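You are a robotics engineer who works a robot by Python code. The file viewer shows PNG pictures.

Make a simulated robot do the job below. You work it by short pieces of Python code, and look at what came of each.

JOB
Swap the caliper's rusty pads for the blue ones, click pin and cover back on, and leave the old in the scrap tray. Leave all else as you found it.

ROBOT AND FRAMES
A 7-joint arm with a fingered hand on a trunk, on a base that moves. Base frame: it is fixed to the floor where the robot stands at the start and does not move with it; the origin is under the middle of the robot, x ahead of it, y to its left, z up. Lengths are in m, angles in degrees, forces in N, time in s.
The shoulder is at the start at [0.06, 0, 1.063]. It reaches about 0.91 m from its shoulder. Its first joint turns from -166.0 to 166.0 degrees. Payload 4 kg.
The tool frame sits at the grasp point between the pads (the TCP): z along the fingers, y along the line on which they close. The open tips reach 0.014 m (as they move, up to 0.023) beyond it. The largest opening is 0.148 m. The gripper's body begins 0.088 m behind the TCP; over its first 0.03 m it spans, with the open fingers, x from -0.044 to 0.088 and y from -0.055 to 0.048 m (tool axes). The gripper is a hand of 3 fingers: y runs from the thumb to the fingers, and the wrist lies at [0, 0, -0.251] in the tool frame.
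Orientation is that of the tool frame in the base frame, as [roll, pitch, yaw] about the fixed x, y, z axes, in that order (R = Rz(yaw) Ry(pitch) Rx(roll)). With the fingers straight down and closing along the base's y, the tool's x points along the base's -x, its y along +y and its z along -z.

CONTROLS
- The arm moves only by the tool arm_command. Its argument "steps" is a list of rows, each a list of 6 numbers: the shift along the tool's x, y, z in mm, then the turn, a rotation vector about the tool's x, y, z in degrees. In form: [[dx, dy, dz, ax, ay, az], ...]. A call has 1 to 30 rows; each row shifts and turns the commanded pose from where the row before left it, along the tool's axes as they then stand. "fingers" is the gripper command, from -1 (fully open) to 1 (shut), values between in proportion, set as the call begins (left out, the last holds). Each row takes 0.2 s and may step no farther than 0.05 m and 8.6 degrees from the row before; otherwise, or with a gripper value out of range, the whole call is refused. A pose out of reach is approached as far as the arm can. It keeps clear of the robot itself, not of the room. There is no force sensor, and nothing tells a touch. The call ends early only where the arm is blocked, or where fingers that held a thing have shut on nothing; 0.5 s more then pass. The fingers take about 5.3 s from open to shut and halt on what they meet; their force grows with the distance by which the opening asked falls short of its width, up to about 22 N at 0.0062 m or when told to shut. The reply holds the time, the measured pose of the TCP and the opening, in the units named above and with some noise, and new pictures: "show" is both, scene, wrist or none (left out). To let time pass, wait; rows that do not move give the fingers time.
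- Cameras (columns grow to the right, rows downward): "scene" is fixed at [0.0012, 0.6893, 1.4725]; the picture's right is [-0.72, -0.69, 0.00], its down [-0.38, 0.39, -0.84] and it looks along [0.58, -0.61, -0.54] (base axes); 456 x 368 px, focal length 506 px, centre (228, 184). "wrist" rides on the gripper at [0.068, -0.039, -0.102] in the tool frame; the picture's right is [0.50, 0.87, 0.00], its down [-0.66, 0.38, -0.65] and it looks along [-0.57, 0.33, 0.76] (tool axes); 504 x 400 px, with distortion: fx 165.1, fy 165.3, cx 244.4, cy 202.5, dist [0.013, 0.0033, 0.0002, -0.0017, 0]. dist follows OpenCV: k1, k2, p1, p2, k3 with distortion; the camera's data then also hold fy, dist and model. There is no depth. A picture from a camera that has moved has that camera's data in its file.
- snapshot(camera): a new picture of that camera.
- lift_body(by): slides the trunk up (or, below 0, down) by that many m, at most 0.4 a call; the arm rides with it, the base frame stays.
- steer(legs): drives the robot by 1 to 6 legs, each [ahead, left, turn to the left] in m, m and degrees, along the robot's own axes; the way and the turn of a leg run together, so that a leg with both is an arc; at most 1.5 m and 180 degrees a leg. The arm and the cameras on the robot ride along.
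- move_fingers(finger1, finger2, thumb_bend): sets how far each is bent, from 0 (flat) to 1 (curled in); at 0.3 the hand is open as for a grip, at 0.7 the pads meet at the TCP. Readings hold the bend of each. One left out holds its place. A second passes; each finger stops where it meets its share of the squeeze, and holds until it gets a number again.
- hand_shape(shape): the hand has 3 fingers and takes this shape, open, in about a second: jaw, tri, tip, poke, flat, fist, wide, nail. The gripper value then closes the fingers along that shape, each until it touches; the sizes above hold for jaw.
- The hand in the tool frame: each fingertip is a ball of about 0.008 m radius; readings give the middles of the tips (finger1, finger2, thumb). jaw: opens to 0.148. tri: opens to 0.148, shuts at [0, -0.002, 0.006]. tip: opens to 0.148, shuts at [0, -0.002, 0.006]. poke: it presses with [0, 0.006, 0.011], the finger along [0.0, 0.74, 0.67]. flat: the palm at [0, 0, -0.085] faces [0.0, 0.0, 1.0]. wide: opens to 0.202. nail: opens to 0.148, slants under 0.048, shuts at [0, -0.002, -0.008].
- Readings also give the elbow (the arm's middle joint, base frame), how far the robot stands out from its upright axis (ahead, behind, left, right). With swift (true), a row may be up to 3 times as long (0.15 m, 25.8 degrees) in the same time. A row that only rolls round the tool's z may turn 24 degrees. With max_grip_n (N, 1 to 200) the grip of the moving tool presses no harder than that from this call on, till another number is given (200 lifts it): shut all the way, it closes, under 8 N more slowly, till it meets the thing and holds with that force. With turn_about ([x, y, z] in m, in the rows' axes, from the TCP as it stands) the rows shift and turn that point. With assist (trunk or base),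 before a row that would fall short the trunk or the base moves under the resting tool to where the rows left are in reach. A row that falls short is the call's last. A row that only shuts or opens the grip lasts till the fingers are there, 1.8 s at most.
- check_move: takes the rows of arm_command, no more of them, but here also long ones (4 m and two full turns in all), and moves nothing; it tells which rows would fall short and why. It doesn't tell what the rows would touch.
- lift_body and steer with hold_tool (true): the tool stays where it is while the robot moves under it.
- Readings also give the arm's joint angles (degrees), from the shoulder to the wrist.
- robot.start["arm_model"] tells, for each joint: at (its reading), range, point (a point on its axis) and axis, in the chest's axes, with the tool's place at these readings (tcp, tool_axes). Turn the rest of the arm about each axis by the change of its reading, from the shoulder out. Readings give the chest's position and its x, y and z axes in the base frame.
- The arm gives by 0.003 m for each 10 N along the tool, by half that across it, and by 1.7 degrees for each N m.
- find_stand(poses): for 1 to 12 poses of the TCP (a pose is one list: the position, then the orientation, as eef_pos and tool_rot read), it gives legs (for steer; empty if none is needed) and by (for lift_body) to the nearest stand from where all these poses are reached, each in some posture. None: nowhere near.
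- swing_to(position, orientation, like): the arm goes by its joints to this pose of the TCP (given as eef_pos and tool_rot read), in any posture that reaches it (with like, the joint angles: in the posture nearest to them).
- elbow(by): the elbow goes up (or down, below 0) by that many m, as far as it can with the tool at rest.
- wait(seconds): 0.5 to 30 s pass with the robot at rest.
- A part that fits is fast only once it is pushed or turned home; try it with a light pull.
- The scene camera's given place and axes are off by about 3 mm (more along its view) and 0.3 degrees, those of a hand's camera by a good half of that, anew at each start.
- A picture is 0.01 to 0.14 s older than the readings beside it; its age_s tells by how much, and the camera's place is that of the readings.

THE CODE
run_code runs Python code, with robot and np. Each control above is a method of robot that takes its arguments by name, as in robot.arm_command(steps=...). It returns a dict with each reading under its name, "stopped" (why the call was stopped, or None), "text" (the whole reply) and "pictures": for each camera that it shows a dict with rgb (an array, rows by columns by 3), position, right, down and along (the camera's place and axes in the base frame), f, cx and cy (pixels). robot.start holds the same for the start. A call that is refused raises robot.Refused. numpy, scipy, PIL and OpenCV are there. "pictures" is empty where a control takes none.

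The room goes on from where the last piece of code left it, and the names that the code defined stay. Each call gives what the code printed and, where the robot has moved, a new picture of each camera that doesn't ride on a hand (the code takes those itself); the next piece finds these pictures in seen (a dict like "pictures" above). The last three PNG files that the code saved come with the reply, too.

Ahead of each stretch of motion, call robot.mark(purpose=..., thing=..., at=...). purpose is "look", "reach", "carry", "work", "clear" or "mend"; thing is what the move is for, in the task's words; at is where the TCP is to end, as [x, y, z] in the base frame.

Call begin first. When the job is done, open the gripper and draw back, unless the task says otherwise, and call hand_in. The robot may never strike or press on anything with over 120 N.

Request:
begin()

```text
The code runs in /workdir/runs/start0.
t: 0.0
eef_pos: [0.349, -0.0712, 1.1892]
tool_rot: [-179.9, 0.1, -180.0]
finger_gap: 0.1479
shape: jaw
bend: [0.3, 0.3, 0.3]
fingertips: [[0.0708, 0.0415, 0.0051], [-0.0704, 0.0414, 0.0058], [0.0001, -0.082, 0.0063]]
joint angles: [-30.2, -13.7, -34.7, 100.3, -7.7, 91.0, -93.9]
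elbow: [0.0241, -0.0427, 1.3951]
trunk travel left (down, up): [-0.498, 0.092]
robot x, y, heading: [-0.0021, 0.0023, -0.1]
stands out: [0.431, 0.285, 0.335, 0.261]
chest position: [0.0002, -0.0007, 1.0635]
chest axes: [[1.0, 0.0, 0.0], [0.0, 1.0, 0.0], [0.0, 0.0, 1.0]]
at 0 s; pictures: scene
```

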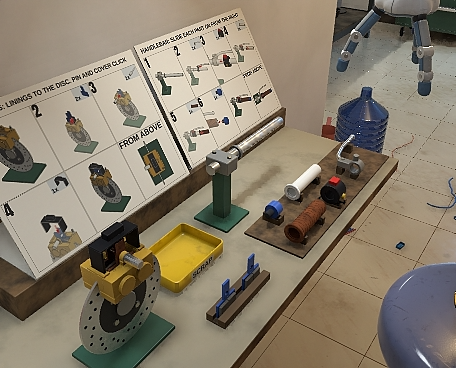

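```python
from PIL import Image
print(robot.start.keys())
for k,v in robot.start.items():
    if k!='pictures': print(k, v)
s=robot.snapshot(camera='scene')
w=robot.snapshot(camera='wrist')
def up(rgb,name,k=3,box=None):
    im=Image.fromarray(rgb)
    if box: im=im.crop(box)
    im=im.resize((int(im.width*k),int(im.height*k)),Image.BICUBIC); im.save(name)
ps=s['pictures']['scene']; pw=w['pictures']['wrist']
print({k:v for k,v in ps.items() if k!='rgb'});print({k:v for k,v in pw.items() if k!='rgb'})
up(ps['rgb'],'s.png',3); up(pw['rgb'],'w.png',2.5)
```

```text
dict_keys(['stopped', 'text', 't', 'eef_pos', 'tool_rot', 'finger_gap', 'shape', 'bend', 'fingertips', 'joint angles', 'elbow', 'trunk travel left (down, up)', 'robot x, y, heading', 'stands out', 'chest position', 'chest axes', 'pictures', 'arm_model'])
stopped None
text t: 0.0
eef_pos: [0.349, -0.0712, 1.1892]
tool_rot: [-179.9, 0.1, -180.0]
finger_gap: 0.1479
shape: jaw
bend: [0.3, 0.3, 0.3]
fingertips: [[0.0708, 0.0415, 0.0051], [-0.0704, 0.0414, 0.0058], [0.0001, -0.082, 0.0063]]
joint angles: [-30.2, -13.7, -34.7, 100.3, -7.7, 91.0, -93.9]
elbow: [0.0241, -0.0427, 1.3951]
trunk travel left (down, up): [-0.498, 0.092]
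robot x, y, heading: [-0.0021, 0.0023, -0.1]
stands out: [0.431, 0.285, 0.335, 0.261]
chest position: [0.0002, -0.0007, 1.0635]
chest axes: [[1.0, 0.0, 0.0], [0.0, 1.0, 0.0], [0.0, 0.0, 1.0]]
t 0.0
eef_pos [0.349, -0.0712, 1.1892]
tool_rot [-179.9, 0.1, -180.0]
finger_gap 0.1479
shape jaw
bend [0.3, 0.3, 0.3]
fingertips [[0.0708, 0.0415, 0.0051], [-0.0704, 0.0414, 0.0058], [0.0001, -0.082, 0.0063]]
joint angles [-30.2, -13.7, -34.7, 100.3, -7.7, 91.0, -93.9]
elbow [0.0241, -0.0427, 1.3951]
trunk travel left (down, up) [-0.498, 0.092]
robot x, y, heading [-0.0021, 0.0023, -0.1]
stands out [0.431, 0.285, 0.335, 0.261]
chest position [0.0002, -0.0007, 1.0635]
chest axes [[1.0, 0.0, 0.0], [0.0, 1.0, 0.0], [0.0, 0.0, 1.0]]
arm_model {'at': [-30.18, -13.68, -34.7, 100.26, -7.73, 91.04, -93.9], 'range': [[-164.0, 164.0], [-84.0, 118.0], [-147.0, 147.0], [2.0, 147.0], [-164.0, 164.0], [-115.0, 115.0], [-172.0, 172.0]], 'point': [[0.06, 0.0, -0.1617], [0.06, 0.0, 0.0002], [0.0394, -0.0121, 0.0983], [0.0269, -0.0434, 0.3343], [0.1291, -0.0553, 0.3724], [0.3485, -0.0702, 0.3764], [0.3485, -0.0702, 0.3064]], 'axis': [[0.0, 0.0, -1.0], [-0.5027, 0.8645, 0.0], [-0.2044, -0.1189, 0.9716], [0.0649, 0.9888, 0.1347], [0.9975, -0.0679, 0.0182], [0.0679, 0.9977, 0.0001], [0.0, 0.0001, -1.0]], 'slides': [False, False, False, False, False, False, False], 'tcp': [0.3485, -0.0702, 0.1257], 'tool_axes': [[-1.0, -0.0001, 0.0], [-0.0001, 1.0, 0.0001], [0.0, 0.0001, -1.0]]}
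{'position': array([1.2000e-03, 6.8930e-01, 1.4725e+00]), 'right': array([-0.7248, -0.689 ,  0.    ]), 'down': array([-0.375 ,  0.3945, -0.8389]), 'along': array([ 0.578 , -0.608 , -0.5443]), 'f': 505.5, 'cx': 228.0, 'cy': 184.0, 'age_s': 0.107}
{'position': array([ 0.2807, -0.1093,  1.2899]), 'right': array([-5.001e-01,  8.660e-01,  3.000e-04]), 'down': array([0.6547, 0.3779, 0.6547]), 'along': array([ 0.5667,  0.3277, -0.7559]), 'f': 165.1, 'cx': 244.4, 'cy': 202.5, 'fy': 165.3, 'dist': array([ 0.013 ,  0.0033,  0.0002, -0.0017,  0.    ]), 'model': 'radial', 'age_s': 0.035}
at 0 s; pictures: s.png, w.png
```

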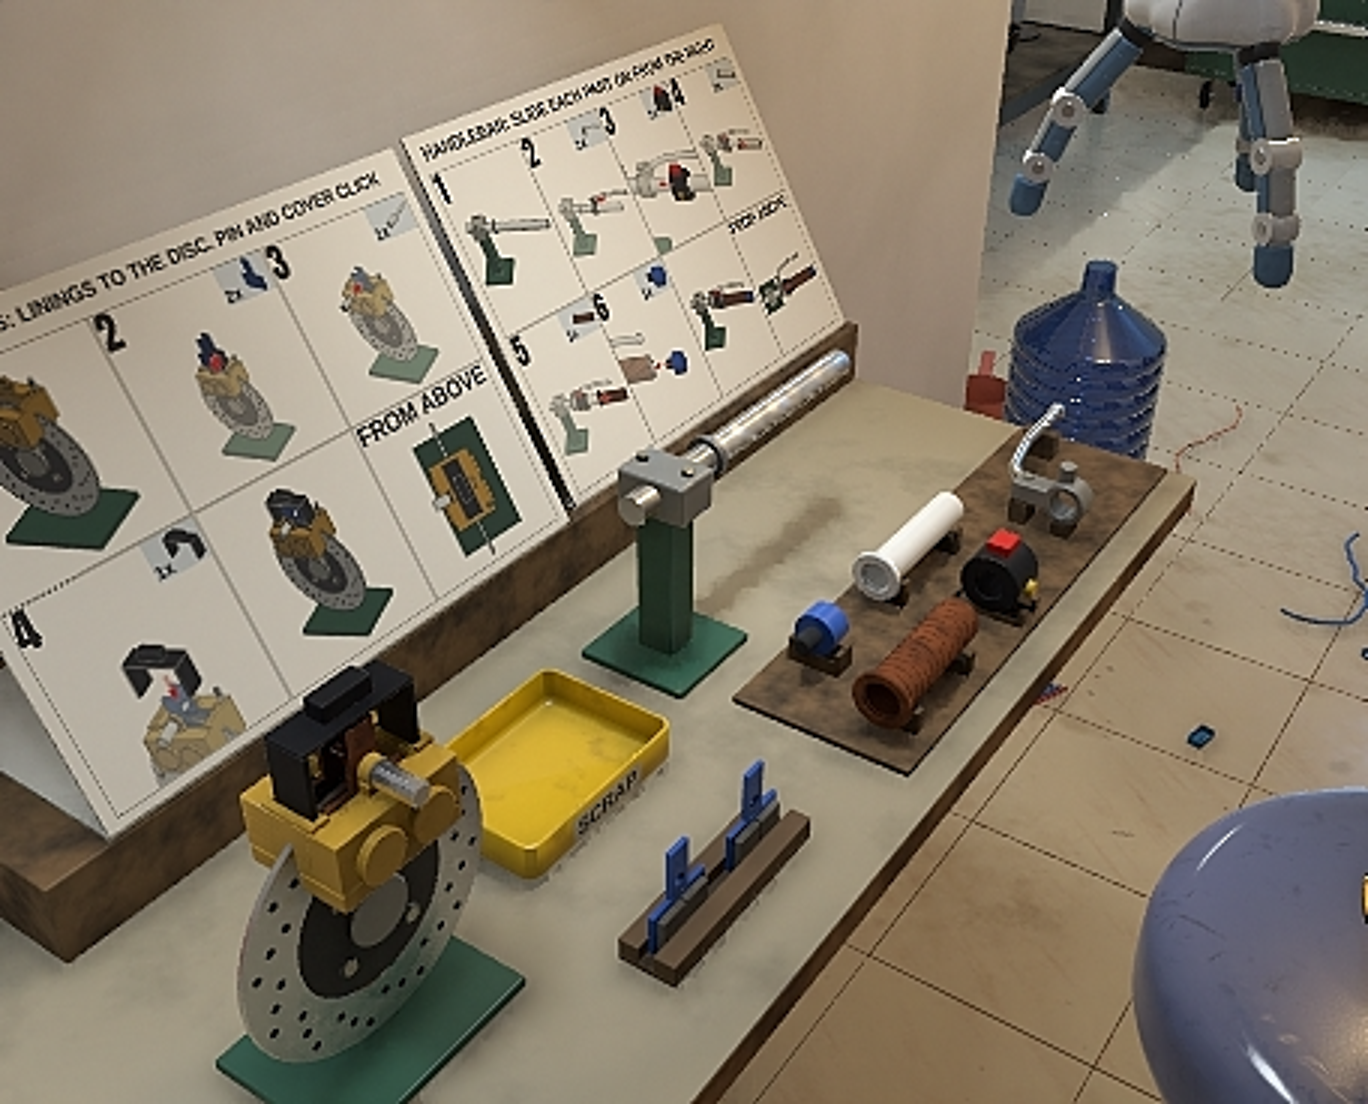

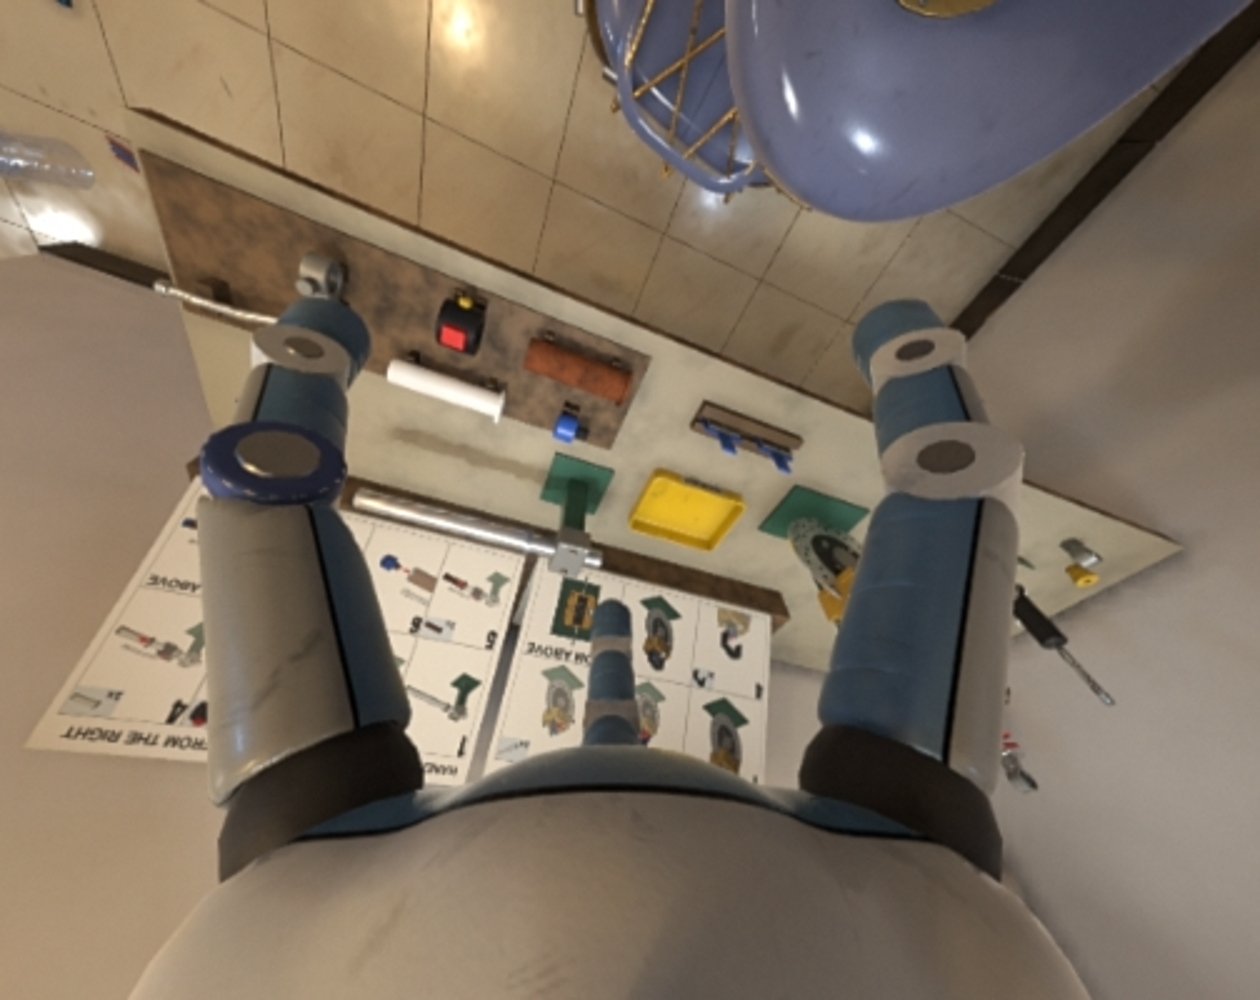

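```python
import cv2
def avg(cam,n=8):
    L=[robot.snapshot(camera=cam)['pictures'][cam] for i in range(n)]
    p=dict(L[-1]); p['rgb']=np.clip(np.mean([l['rgb'].astype(float) for l in L],0),0,255).astype(np.uint8)
    for k in ['position','right','down','along']:
        p[k]=np.mean([l[k] for l in L],0)
    return p
S0=avg('scene',12); W0=avg('wrist',12)
def crop(p,box,k,name,grid=10,gam=1.0):
    rgb=p['rgb'] if isinstance(p,dict) else p
    x0,y0,x1,y1=box
    im=rgb[y0:y1,x0:x1]
    if gam!=1: im=(255*(im/255.)**gam).astype(np.uint8)
    im=cv2.resize(im,None,fx=k,fy=k,interpolation=cv2.INTER_CUBIC).copy()
    if grid:
        for x in range((x0+grid-1)//grid*grid,x1,grid):
            X=int((x-x0+0.5)*k); cv2.line(im,(X,0),(X,8),(255,0,0),1); cv2.putText(im,str(x),(X-12,20),0,0.4,(255,0,0),1)
        for y in range((y0+grid-1)//grid*grid,y1,grid):
            Y=int((y-y0+0.5)*k); cv2.line(im,(0,Y),(8,Y),(255,0,0),1); cv2.putText(im,str(y),(10,Y+4),0,0.4,(255,0,0),1)
    Image.fromarray(im).save(name); return im
crop(S0,(65,210,175,320),10,'a.png',gam=0.7)
crop(S0,(195,240,285,335),10,'b.png')
crop(S0,(0,40,200,280),5,'c.png')
print(robot.snapshot(camera='scene')['t'])
```

```text
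Traceback (most recent call last):
  File "code2", line 25, in <module>
    print(robot.snapshot(camera='scene')['t'])
          ~~~~~~~~~~~~~~~~~~~~~~~~~~~~~~^^^^^
KeyError: 't'
at 0 s; pictures: a.png, b.png, c.png
```

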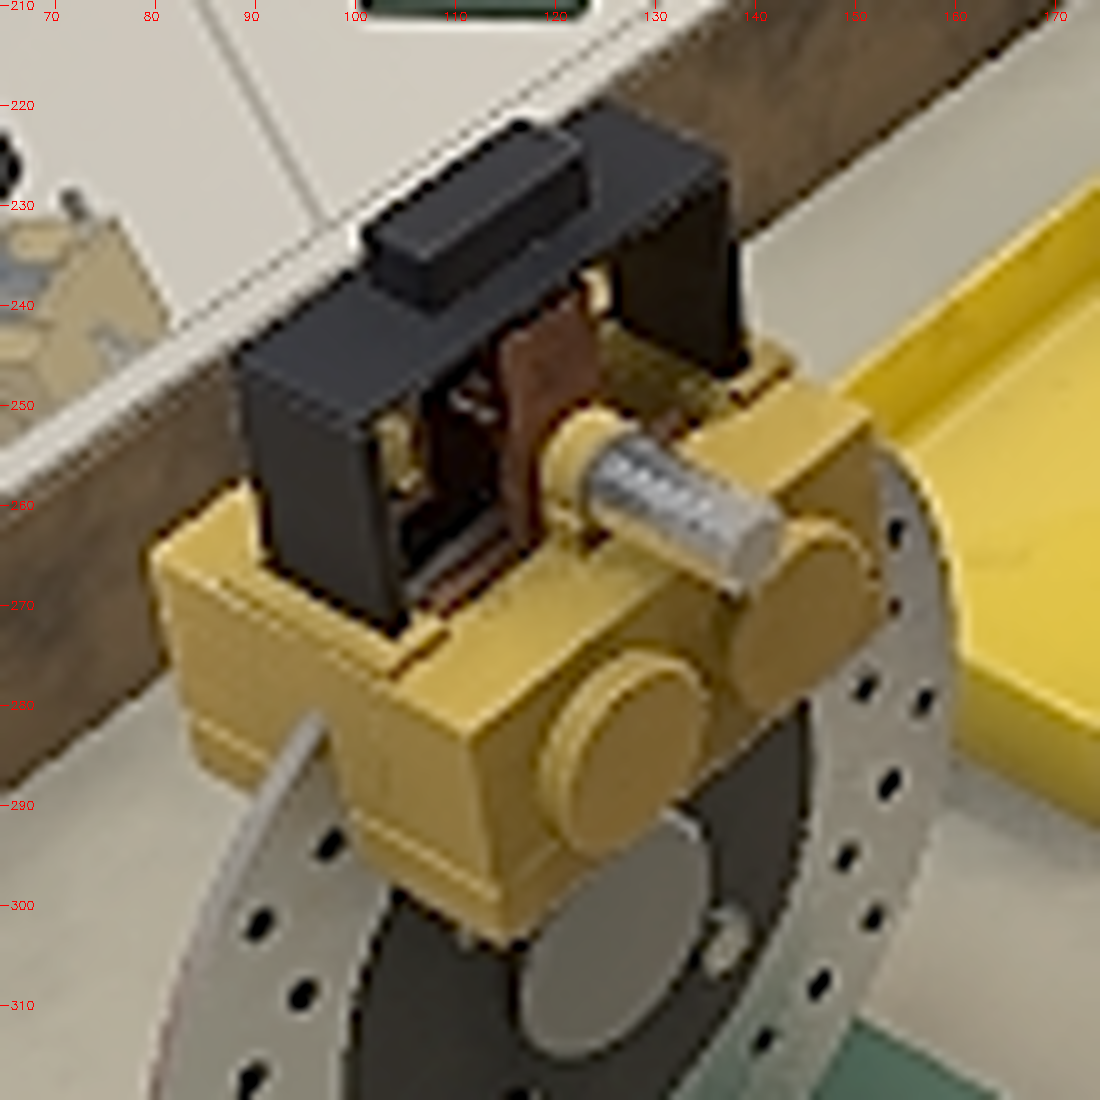

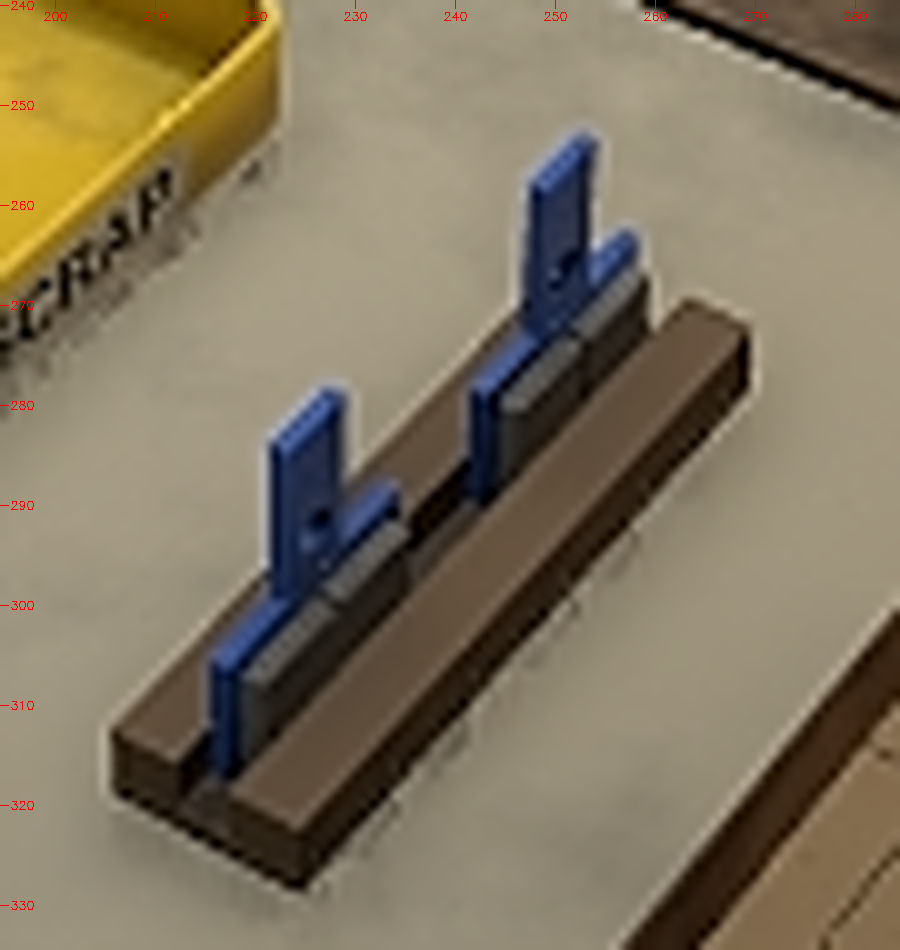

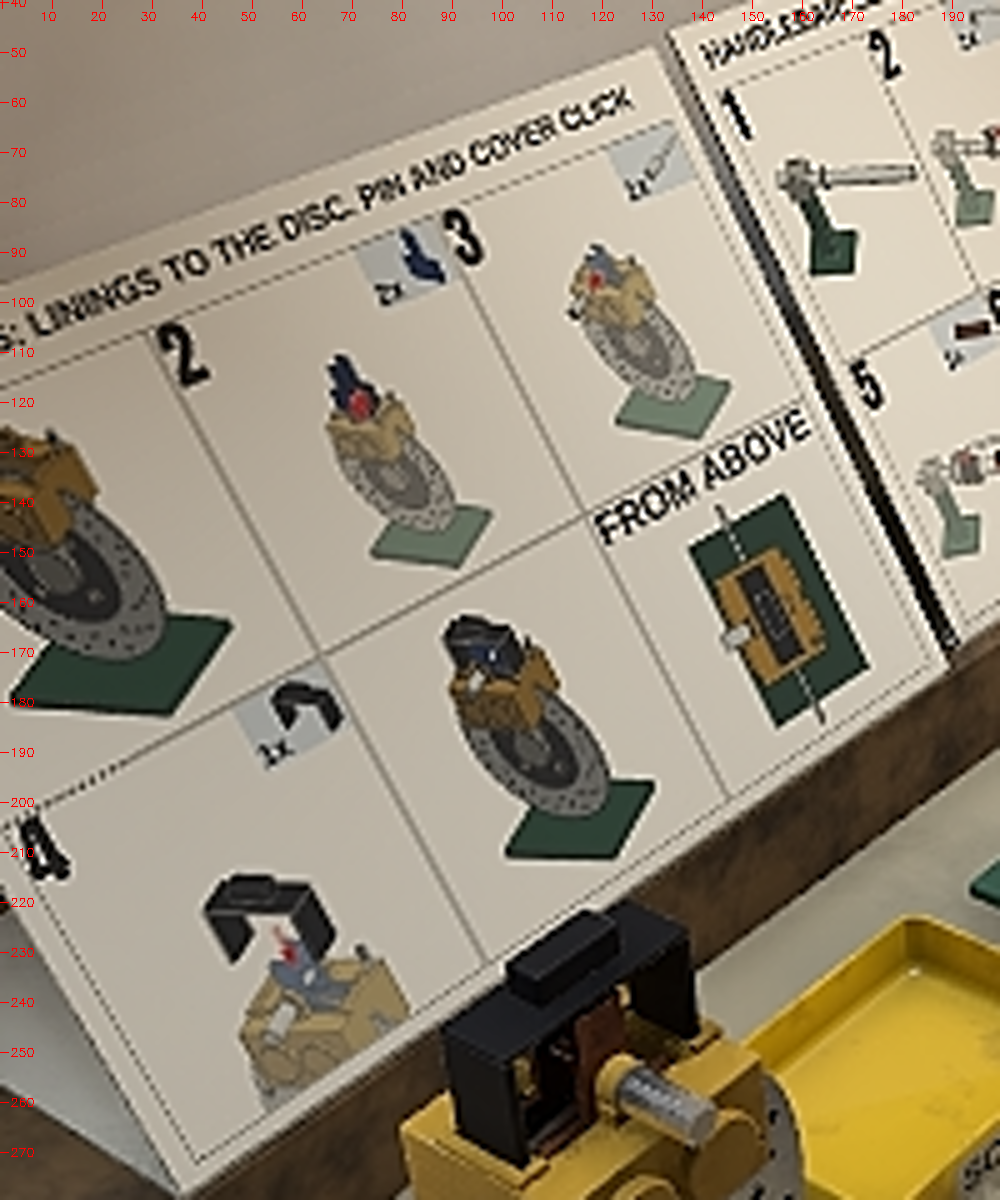

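```python
crop(W0,(205,140,355,260),8,'a.png')
crop(S0,(60,180,290,368),5,'b.png')
crop(W0,(190,215,320,320),8,'c.png')
```

```text
at 0 s; pictures: a.png, b.png, c.png
```

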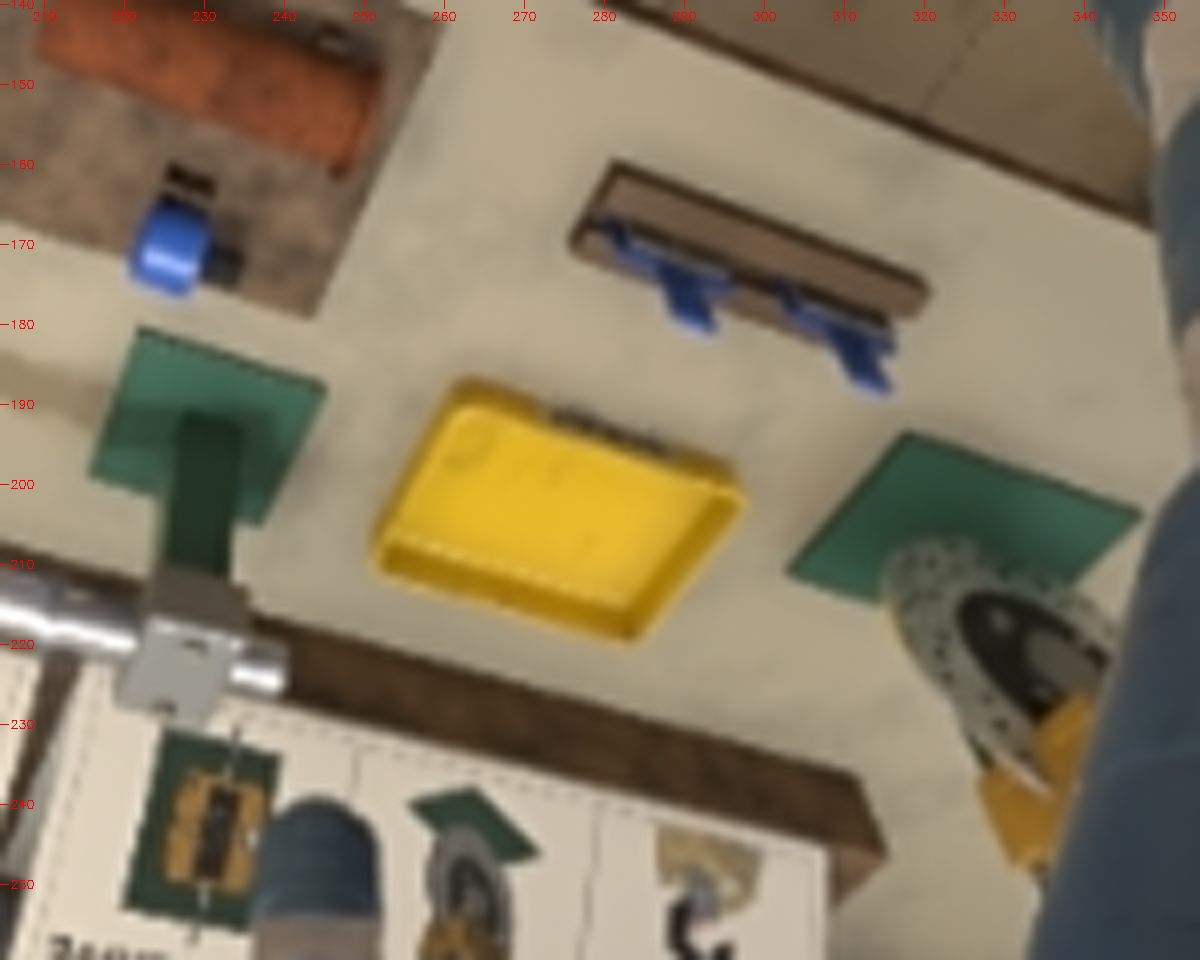

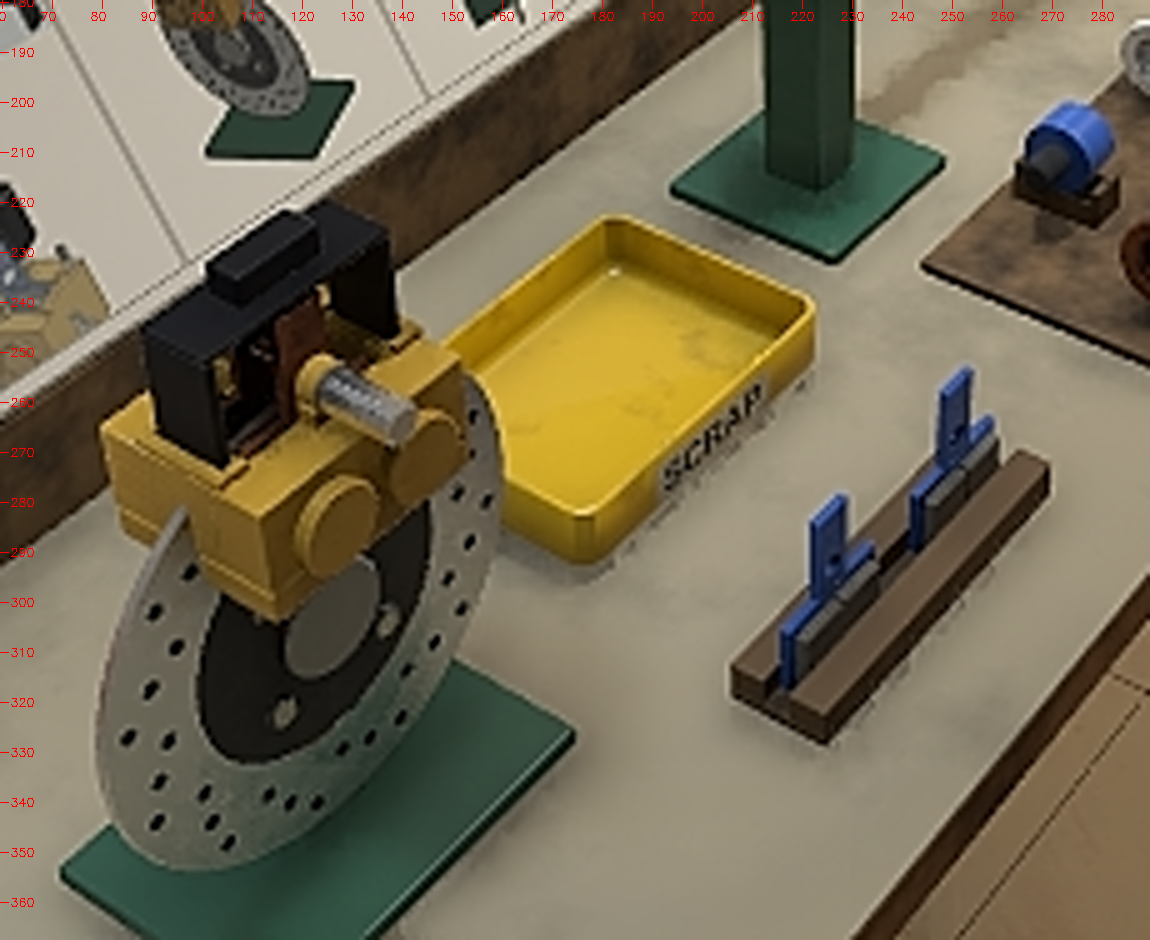

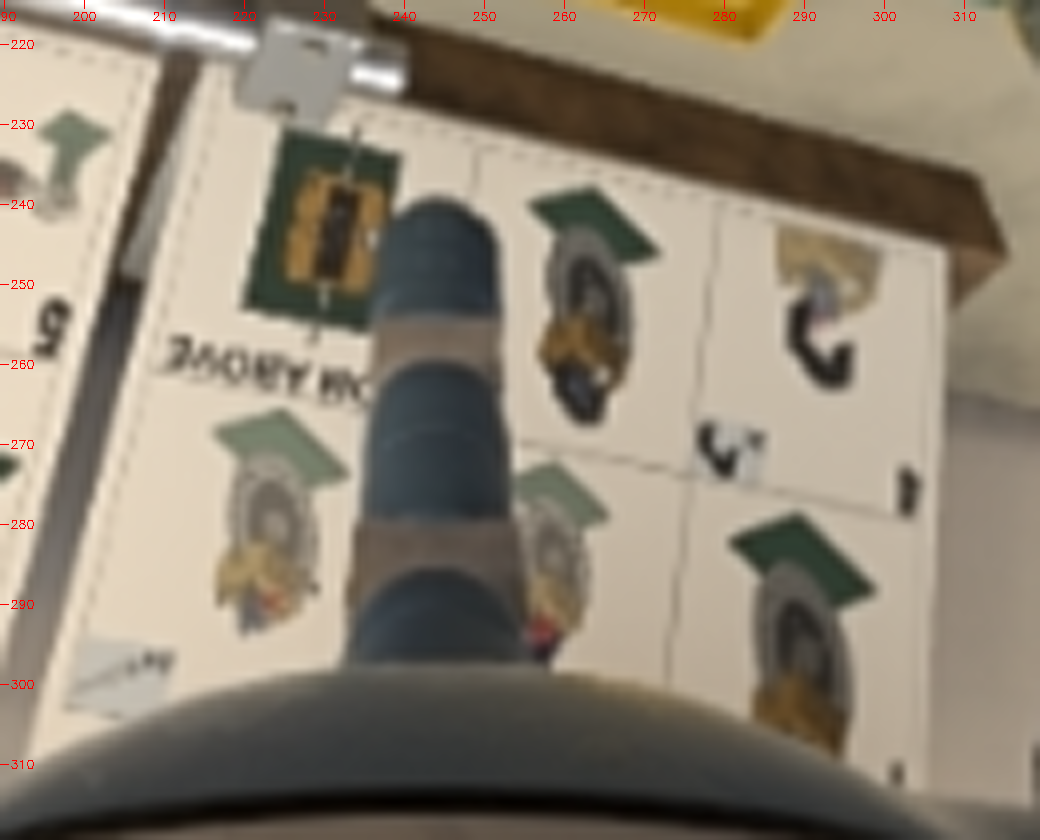

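```python
from scipy.spatial.transform import Rotation as Rot
np.set_printoptions(precision=4,suppress=True,linewidth=150)
def camR(p):
    M=np.array([p['right'],p['down'],p['along']]).T
    U,_,Vt=np.linalg.svd(M); return U@Vt
def ray(p,uv):
    u,v=uv[0]+0.5,uv[1]+0.5
    K=np.array([[p['f'],0,p['cx']],[0,p.get('fy',p['f']),p['cy']],[0,0,1.]])
    d=np.array(p.get('dist',np.zeros(5)),float)
    xy=cv2.undistortPoints(np.array([[[u,v]]],float),K,d)[0,0]
    r=camR(p)@np.array([xy[0],xy[1],1.]); return np.array(p['position'],float), r/np.linalg.norm(r)
def proj(p,X):
    X=np.atleast_2d(np.array(X,float)); c=(X-p['position'])@camR(p)
    x=c[:,0]/c[:,2]; y=c[:,1]/c[:,2]
    k1,k2,p1,p2,k3=p.get('dist',np.zeros(5)); r2=x*x+y*y; g=1+k1*r2+k2*r2**2+k3*r2**3
    xd=x*g+2*p1*x*y+p2*(r2+2*x*x); yd=y*g+p1*(r2+2*y*y)+2*p2*x*y
    return np.stack([p['f']*xd+p['cx']-0.5,p.get('fy',p['f'])*yd+p['cy']-0.5],1)
def tri(*obs):
    A=np.zeros((3,3));b=np.zeros(3)
    for p,uv in obs:
        o,d=ray(p,uv); M=np.eye(3)-np.outer(d,d); A+=M; b+=M@o
    X=np.linalg.solve(A,b)
    return X,[np.round(proj(p,X)[0]-uv,1) for p,uv in obs]
def onz(p,uv,z):
    o,d=ray(p,uv); return o+d*(z-o[2])/d[2]
for n,a,b in [('green plate front right',(174.5,326),(318,193.8)),('hb base front left',(226.5,230.7),(245.2,188)),('hb base FR',(248.5,211),(221.7,180.7)),('hb BL',(194,217),(237,205)),('board',(244.3,232),(243.4,179.2)),
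  ('rack FR top',(269.3,272),(281.3,160.8)),('rack FL top',(224.3,322.3),(320.8,176.5)),('pad R top',(250.8,255.7),(291.5,180)),('pad L top',(225.3,281.3),(313.3,187.8)),('cal body FR top',(151.3,251),(331,247))]:
    print(n,*tri((S0,a),(W0,b)))
```

```text
green plate front right [0.4732 0.3238 0.8004] [array([-0., -0.]), array([ 0., -0.])]
hb base front left [0.5884 0.0738 0.7996] [array([0.3, 0.3]), array([-0.1,  0.2])]
hb base FR [ 0.6034 -0.0138  0.7979] [array([0.2, 0.2]), array([-0.1,  0.2])]
hb BL [0.676  0.0874 0.7992] [array([-0., -0.]), array([ 0., -0.])]
board [0.5592 0.0495 0.7983] [array([0.2, 0.2]), array([-0.1,  0.2])]
rack FR top [0.4344 0.1166 0.8081] [array([0.6, 0.5]), array([-0.1,  0.5])]
rack FL top [0.4108 0.2664 0.8112] [array([-0.1, -0.1]), array([ 0., -0.])]
pad R top [0.4497 0.1561 0.8656] [array([0.1, 0.1]), array([-0. ,  0.1])]
pad L top [0.4378 0.2352 0.8656] [array([0.1, 0.1]), array([-0. ,  0.1])]
cal body FR top [0.5098 0.3414 0.9802] [array([ -8., -12.]), array([ 2. , -6.9])]
at 0 s; pictures: none, as the robot has not moved
```

```python
z=0.800
FR=onz(S0,(174.5,326),z); BL=onz(S0,(72,353.7),z); BR=onz(W0,(303,211),z); FL=onz(W0,(347,203.8),z)
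print(FR,BL,BR,FL,(FR+BL)/2,(BR+FL)/2)
e=onz(S0,(131,367),z); e2=onz(S0,(150.5,311.7),z)
for a,b in [(FR,e),(FR,e2),(FR,FL),(FR,BR),(BR,BL)]:
    d=b-a; print(np.linalg.norm(d),np.degrees(np.arctan2(d[1],d[0])))
# table edge
a=onz(S0,(231,367),0.795); b=onz(S0,(398,160),0.795); print(a,b,np.degrees(np.arctan2(*(a-b)[1::-1])))
for uv in [(205.7,313),(224.3,322.3),(269.3,272),(263.5,269.3)]: print('rack',onz(S0,uv,0.810))
for uv in [(182,222.7),(222.5,240),(176,282.5)]: print('tray',onz(S0,uv,0.817))
print(tri((S0,(182,222.7)),(W0,(251.5,210.5))),tri((S0,(176,282.5)),(W0,(296.8,201.3))))
crop(W0,(330,150,504,330),6,'a.png')
```

```text
[0.4734 0.3236 0.8   ] [0.55   0.4752 0.8   ] [0.5687 0.3384 0.8   ] [0.4523 0.4608 0.8   ] [0.5117 0.3994 0.8   ] [0.5105 0.3996 0.8   ]
0.10240728501901429 97.03223828379349
0.055330891306423 7.979926291630197
0.13879327123470517 98.7571970552451
0.0963798972921654 8.841822929503499
0.1380103243354277 97.77155958942923
[0.3499 0.3145 0.795 ] [ 0.4718 -0.4621  0.795 ] 98.92059069741293
rack [0.449  0.2729 0.81  ]
rack [0.4114 0.2657 0.81  ]
rack [0.4348 0.1181 0.81  ]
rack [0.4476 0.12   0.81  ]
tray [0.6619 0.1349 0.817 ]
tray [0.5593 0.117  0.817 ]
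tray [0.5363 0.2633 0.817 ]
(array([0.6542, 0.1408, 0.8237]), [array([0.2, 0.2]), array([-0. ,  0.2])]) (array([0.5322, 0.2654, 0.8199]), [array([0.5, 0.5]), array([-0.1,  0.3])])
at 0 s; pictures: a.png
```

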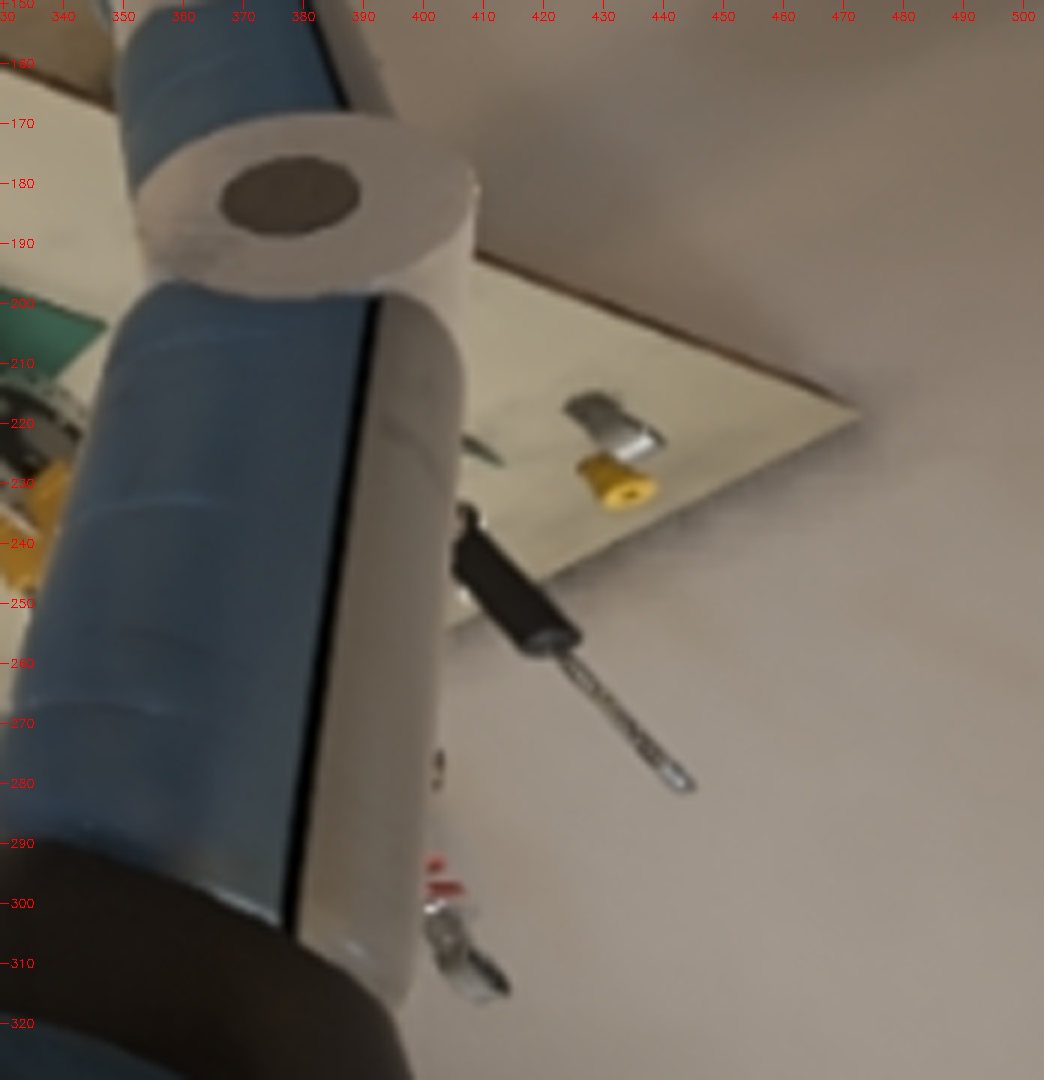

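```python
from scipy.optimize import least_squares
def frame(yaw):
    c,s=np.cos(np.radians(yaw)),np.sin(np.radians(yaw)); return np.array([[c,-s,0],[s,c,0],[0,0,1.]])
C0=np.array([0.511,0.3995,0.])
def model(q):
    yaw,a0,zb,wb,lb,zc,wc,lc,zk,wk,lk=q
    P=[(a0-wb,lb,zb),(a0-wb,-lb,zb),(a0+wb,lb,zb),
       (a0-wc,lc,zc),(a0+wc,lc,zc),(a0-wc,-lc,zc),(a0+wc,-lc,zc),
       (a0-wk,lk,zk),(a0+wk,lk,zk),(a0-wk,-lk,zk),(a0+wk,-lk,zk),(a0-wk,lk,zc),(a0-wk,-lk,zc)]
    return C0+np.array(P)@frame(yaw).T
uv=np.array([(111.7,283),(151.3,251),(79.5,265),(101,252.7),(88.3,245),(137,226.3),(125,219.7),(106,235.7),(100.8,233),(122.7,224.3),(117,221.5),(107,240.7),(123,229.5)])
r=least_squares(lambda q:(proj(S0,model(q))-uv).ravel(),[8.7,0,1.0,.03,.04,1.04,.01,.03,1.05,.005,.015])
print(r.x); print(r.fun.reshape(-1,2).T)
crop(S0,(75,212,160,297),14,'a.png',gam=0.5)
```

```text
[ 8.6688 -0.0113  0.9844  0.0317  0.0405  1.0266  0.0125  0.035   1.038   0.0047  0.0155]
[[-0.0736  0.5068  0.4732 -0.4065 -0.5585 -0.1672 -0.772   0.0491  0.3948 -0.3513  0.5363  0.134   0.2601]
 [-0.0052 -0.0539 -0.082  -0.9279 -0.1333 -0.7815 -0.2091 -0.1771  0.04   -0.2153  0.2486  1.3177  0.9849]]
at 0 s; pictures: a.png
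```

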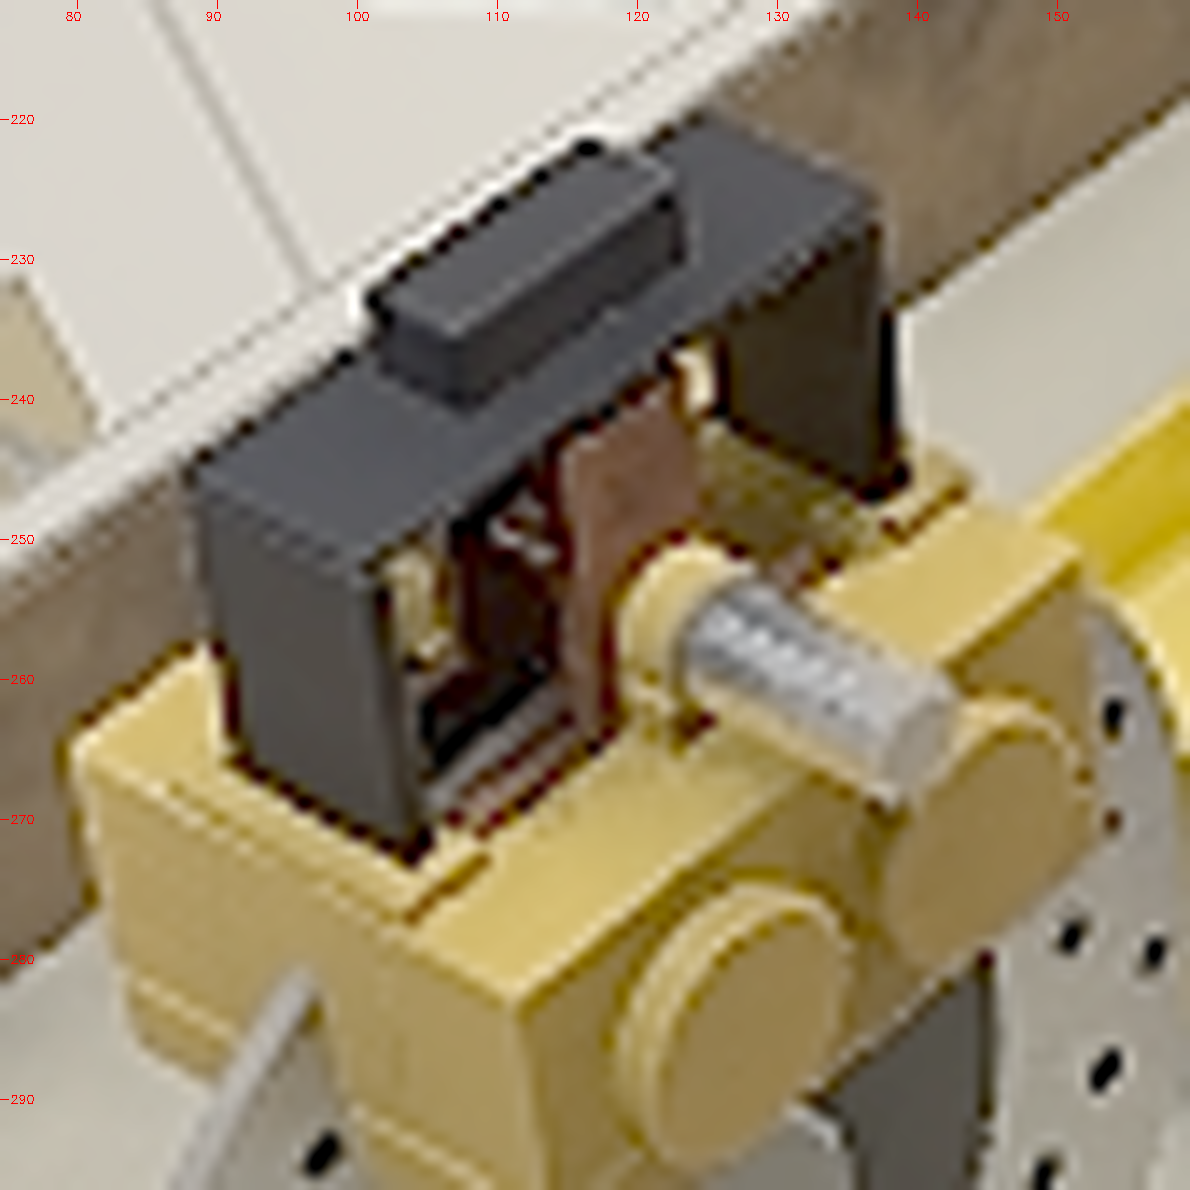

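```python
L=[robot.snapshot(camera='wrist') for i in range(6)]
print(L[0].keys(), L[0]['text'])
for l in L: p=l['pictures']['wrist']; print(p['position'],p['along'],p['right'])
YAW=8.7; F=frame(YAW); A,B,Z=F.T
CC=C0+A*(-0.0113); print(CC)
def onplane(p,uv,n,P):
    o,d=ray(p,uv); return o+d*((P-o)@n)/(d@n)
def loc(X): return (np.array(X)-CC)@F
def wld(l): return CC+np.array(l,float)@F.T
for n,u in [('head end',(140,264.7)),('head start',(126,257)),('tab top FL',(115,243.5)),('ear top',(123,250.3))]:
    print(n,loc(onplane(S0,u,B,CC+(B*0.008 if 'FL' in n else 0))))
def Rpsi(psi):
    y=np.array([np.cos(np.radians(psi)),np.sin(np.radians(psi)),0]); z=np.array([0,0,-1.]); return np.array([np.cross(y,z),y,z]).T
def eul(R): return Rot.from_matrix(R).as_euler('xyz',degrees=True)
def pose(P,R): return [float(v) for v in list(P)+list(eul(R))]
poses=[pose(wld((0,0,1.10)),Rpsi(8.7)),pose(wld((0.012,0,1.10)),Rpsi(8.7)),pose(wld((0.012,0,1.0)),Rpsi(8.7)),pose(wld((-0.03,0,1.0)),Rpsi(98.7)),pose((0.44,0.2,0.86),Rpsi(188.7)),pose((0.6,0.2,0.86),Rpsi(8.7)),pose((0.40,0.42,0.83),Rpsi(8.7))]
print(robot.find_stand(poses=poses))
crop(S0,(325,0,456,110),8,'a.png')
crop(W0,(70,100,170,230),8,'b.png')
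```

```text
dict_keys(['stopped', 'text', 'taken', 'pictures']) taken
[ 0.2807 -0.1093  1.2899] [ 0.5667  0.3277 -0.7559] [-0.5001  0.866   0.0003]
[ 0.2807 -0.1093  1.2899] [ 0.5667  0.3277 -0.7559] [-0.5001  0.866   0.0003]
[ 0.2807 -0.1093  1.2899] [ 0.5667  0.3277 -0.7559] [-0.5001  0.866   0.0003]
[ 0.2807 -0.1093  1.2899] [ 0.5667  0.3277 -0.7559] [-0.5001  0.866   0.0003]
[ 0.2807 -0.1093  1.2899] [ 0.5667  0.3277 -0.7559] [-0.5001  0.866   0.0003]
[ 0.2807 -0.1093  1.2899] [ 0.5667  0.3277 -0.7559] [-0.5001  0.866   0.0003]
[0.4998 0.3978 0.    ]
head end [-0.0475  0.      0.9957]
head start [-0.0208 -0.      0.9964]
tab top FL [-0.0115  0.008   1.022 ]
ear top [-0.0165  0.      1.0066]
{'stopped': None, 'text': 'legs: [[0.15, 0.075, 0.0]]\nby: 0.0', 'legs': [[0.15, 0.075, 0.0]], 'by': 0.0, 'pictures': {}}
at 0 s; pictures: scene, a.png, b.png
```

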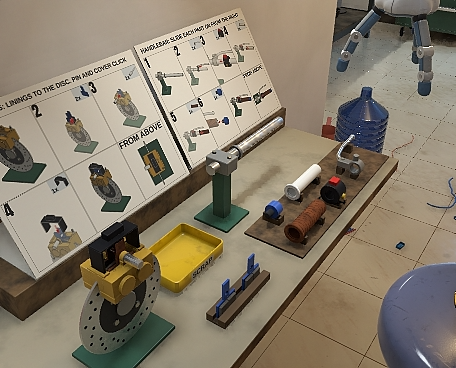

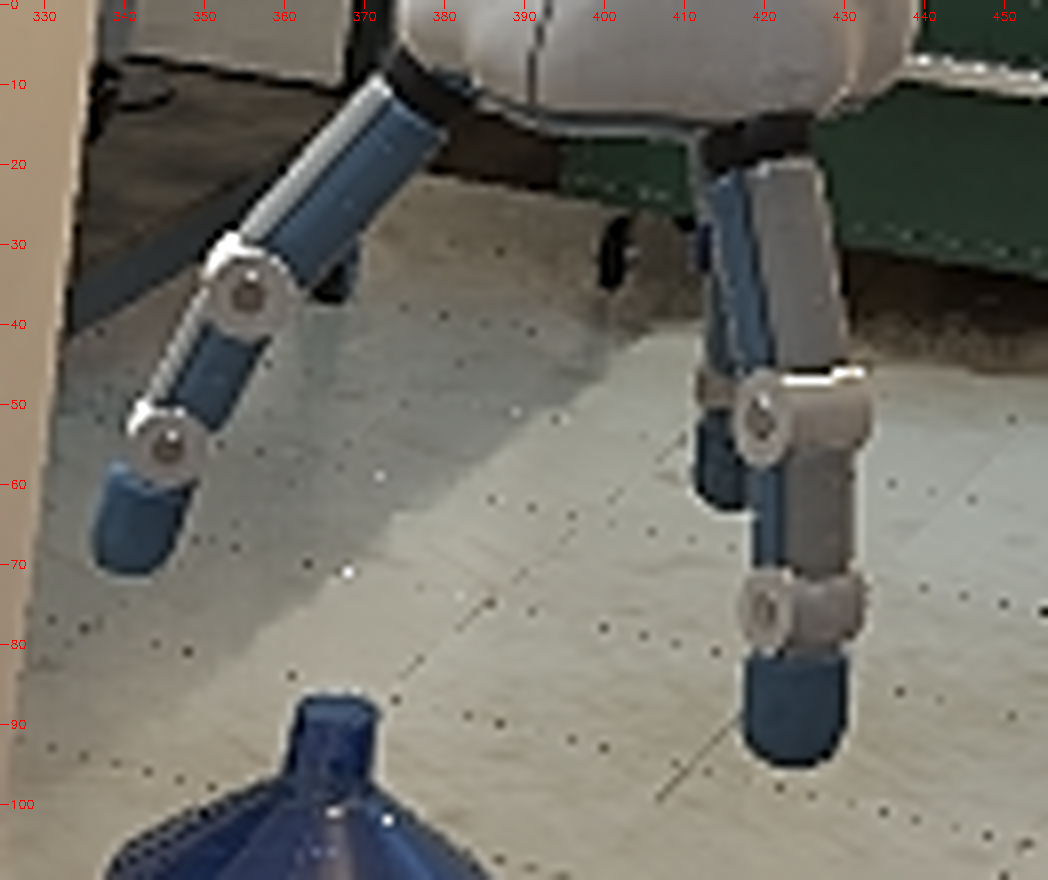

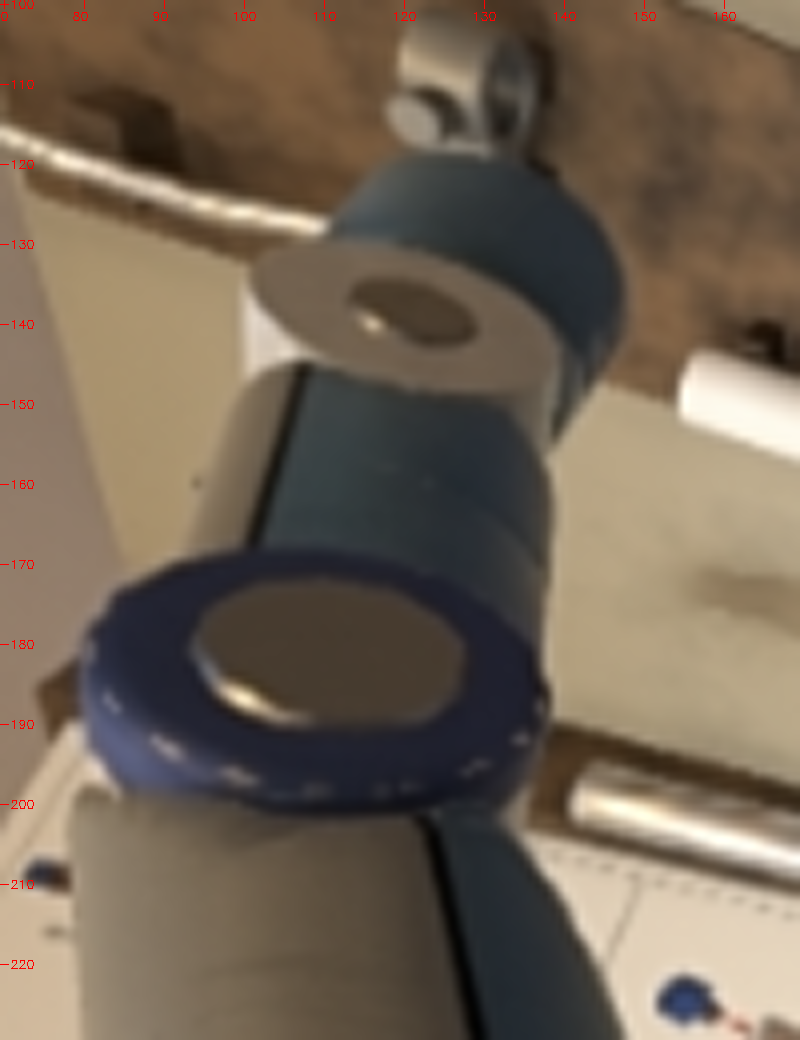

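```python
am=robot.start['arm_model']
# camera-to-tool transform from the start pose
Rt0=np.array(am['tool_axes']).T; U,_,Vt=np.linalg.svd(Rt0); Rt0=U@Vt
Pt0=np.array(am['tcp'])+np.array([0,0,1.063])
Rtc=Rt0.T@camR(W0); ptc=Rt0.T@(W0['position']-Pt0); print(ptc,Rtc)
def toolpose(p):
    R=camR(p)@Rtc.T; return p['position']-R@ptc,R
robot.mark(purpose='reach',thing='cover',at=[0.349,0.179,1.189])
r=robot.steer(legs=[[0,0.25,0]])
print(r['text'])
S1=avg('scene',8); W1=avg('wrist',8)
print(S1['position'],toolpose(W1))
up(W1['rgb'],'w.png',2.5)
```

```text
[ 0.0678 -0.0391 -0.1012] [[ 0.5001 -0.6547 -0.5668]
 [ 0.866   0.3779  0.3275]
 [-0.0003 -0.6546  0.756 ]]
t: 2.3
eef_pos: [0.3493, 0.1839, 1.1886]
tool_rot: [180.0, 0.0, 179.7]
finger_gap: 0.1479
shape: jaw
bend: [0.3, 0.3, 0.3]
fingertips: [[0.0708, 0.0415, 0.0051], [-0.0704, 0.0414, 0.0058], [0.0001, -0.082, 0.0063]]
joint angles: [-30.2, -13.7, -34.7, 100.3, -7.8, 91.0, -93.9]
elbow: [0.0304, 0.2145, 1.3971]
trunk travel left (down, up): [-0.498, 0.092]
robot x, y, heading: [0.0058, 0.2563, -0.5]
stands out: [0.431, 0.285, 0.335, 0.291]
chest position: [0.0011, 0.2571, 1.0637]
chest axes: [[1.0, -0.0064, 0.0], [0.0064, 1.0, 0.0003], [0.0, -0.0003, 1.0]]
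[0.0012 0.6893 1.4725] (array([0.349 , 0.1847, 1.1903]), array([[-1.    ,  0.0062,  0.0007],
       [ 0.0062,  1.    , -0.0007],
       [-0.0007, -0.0007, -1.    ]]))
at 2 s; pictures: scene, w.png
```

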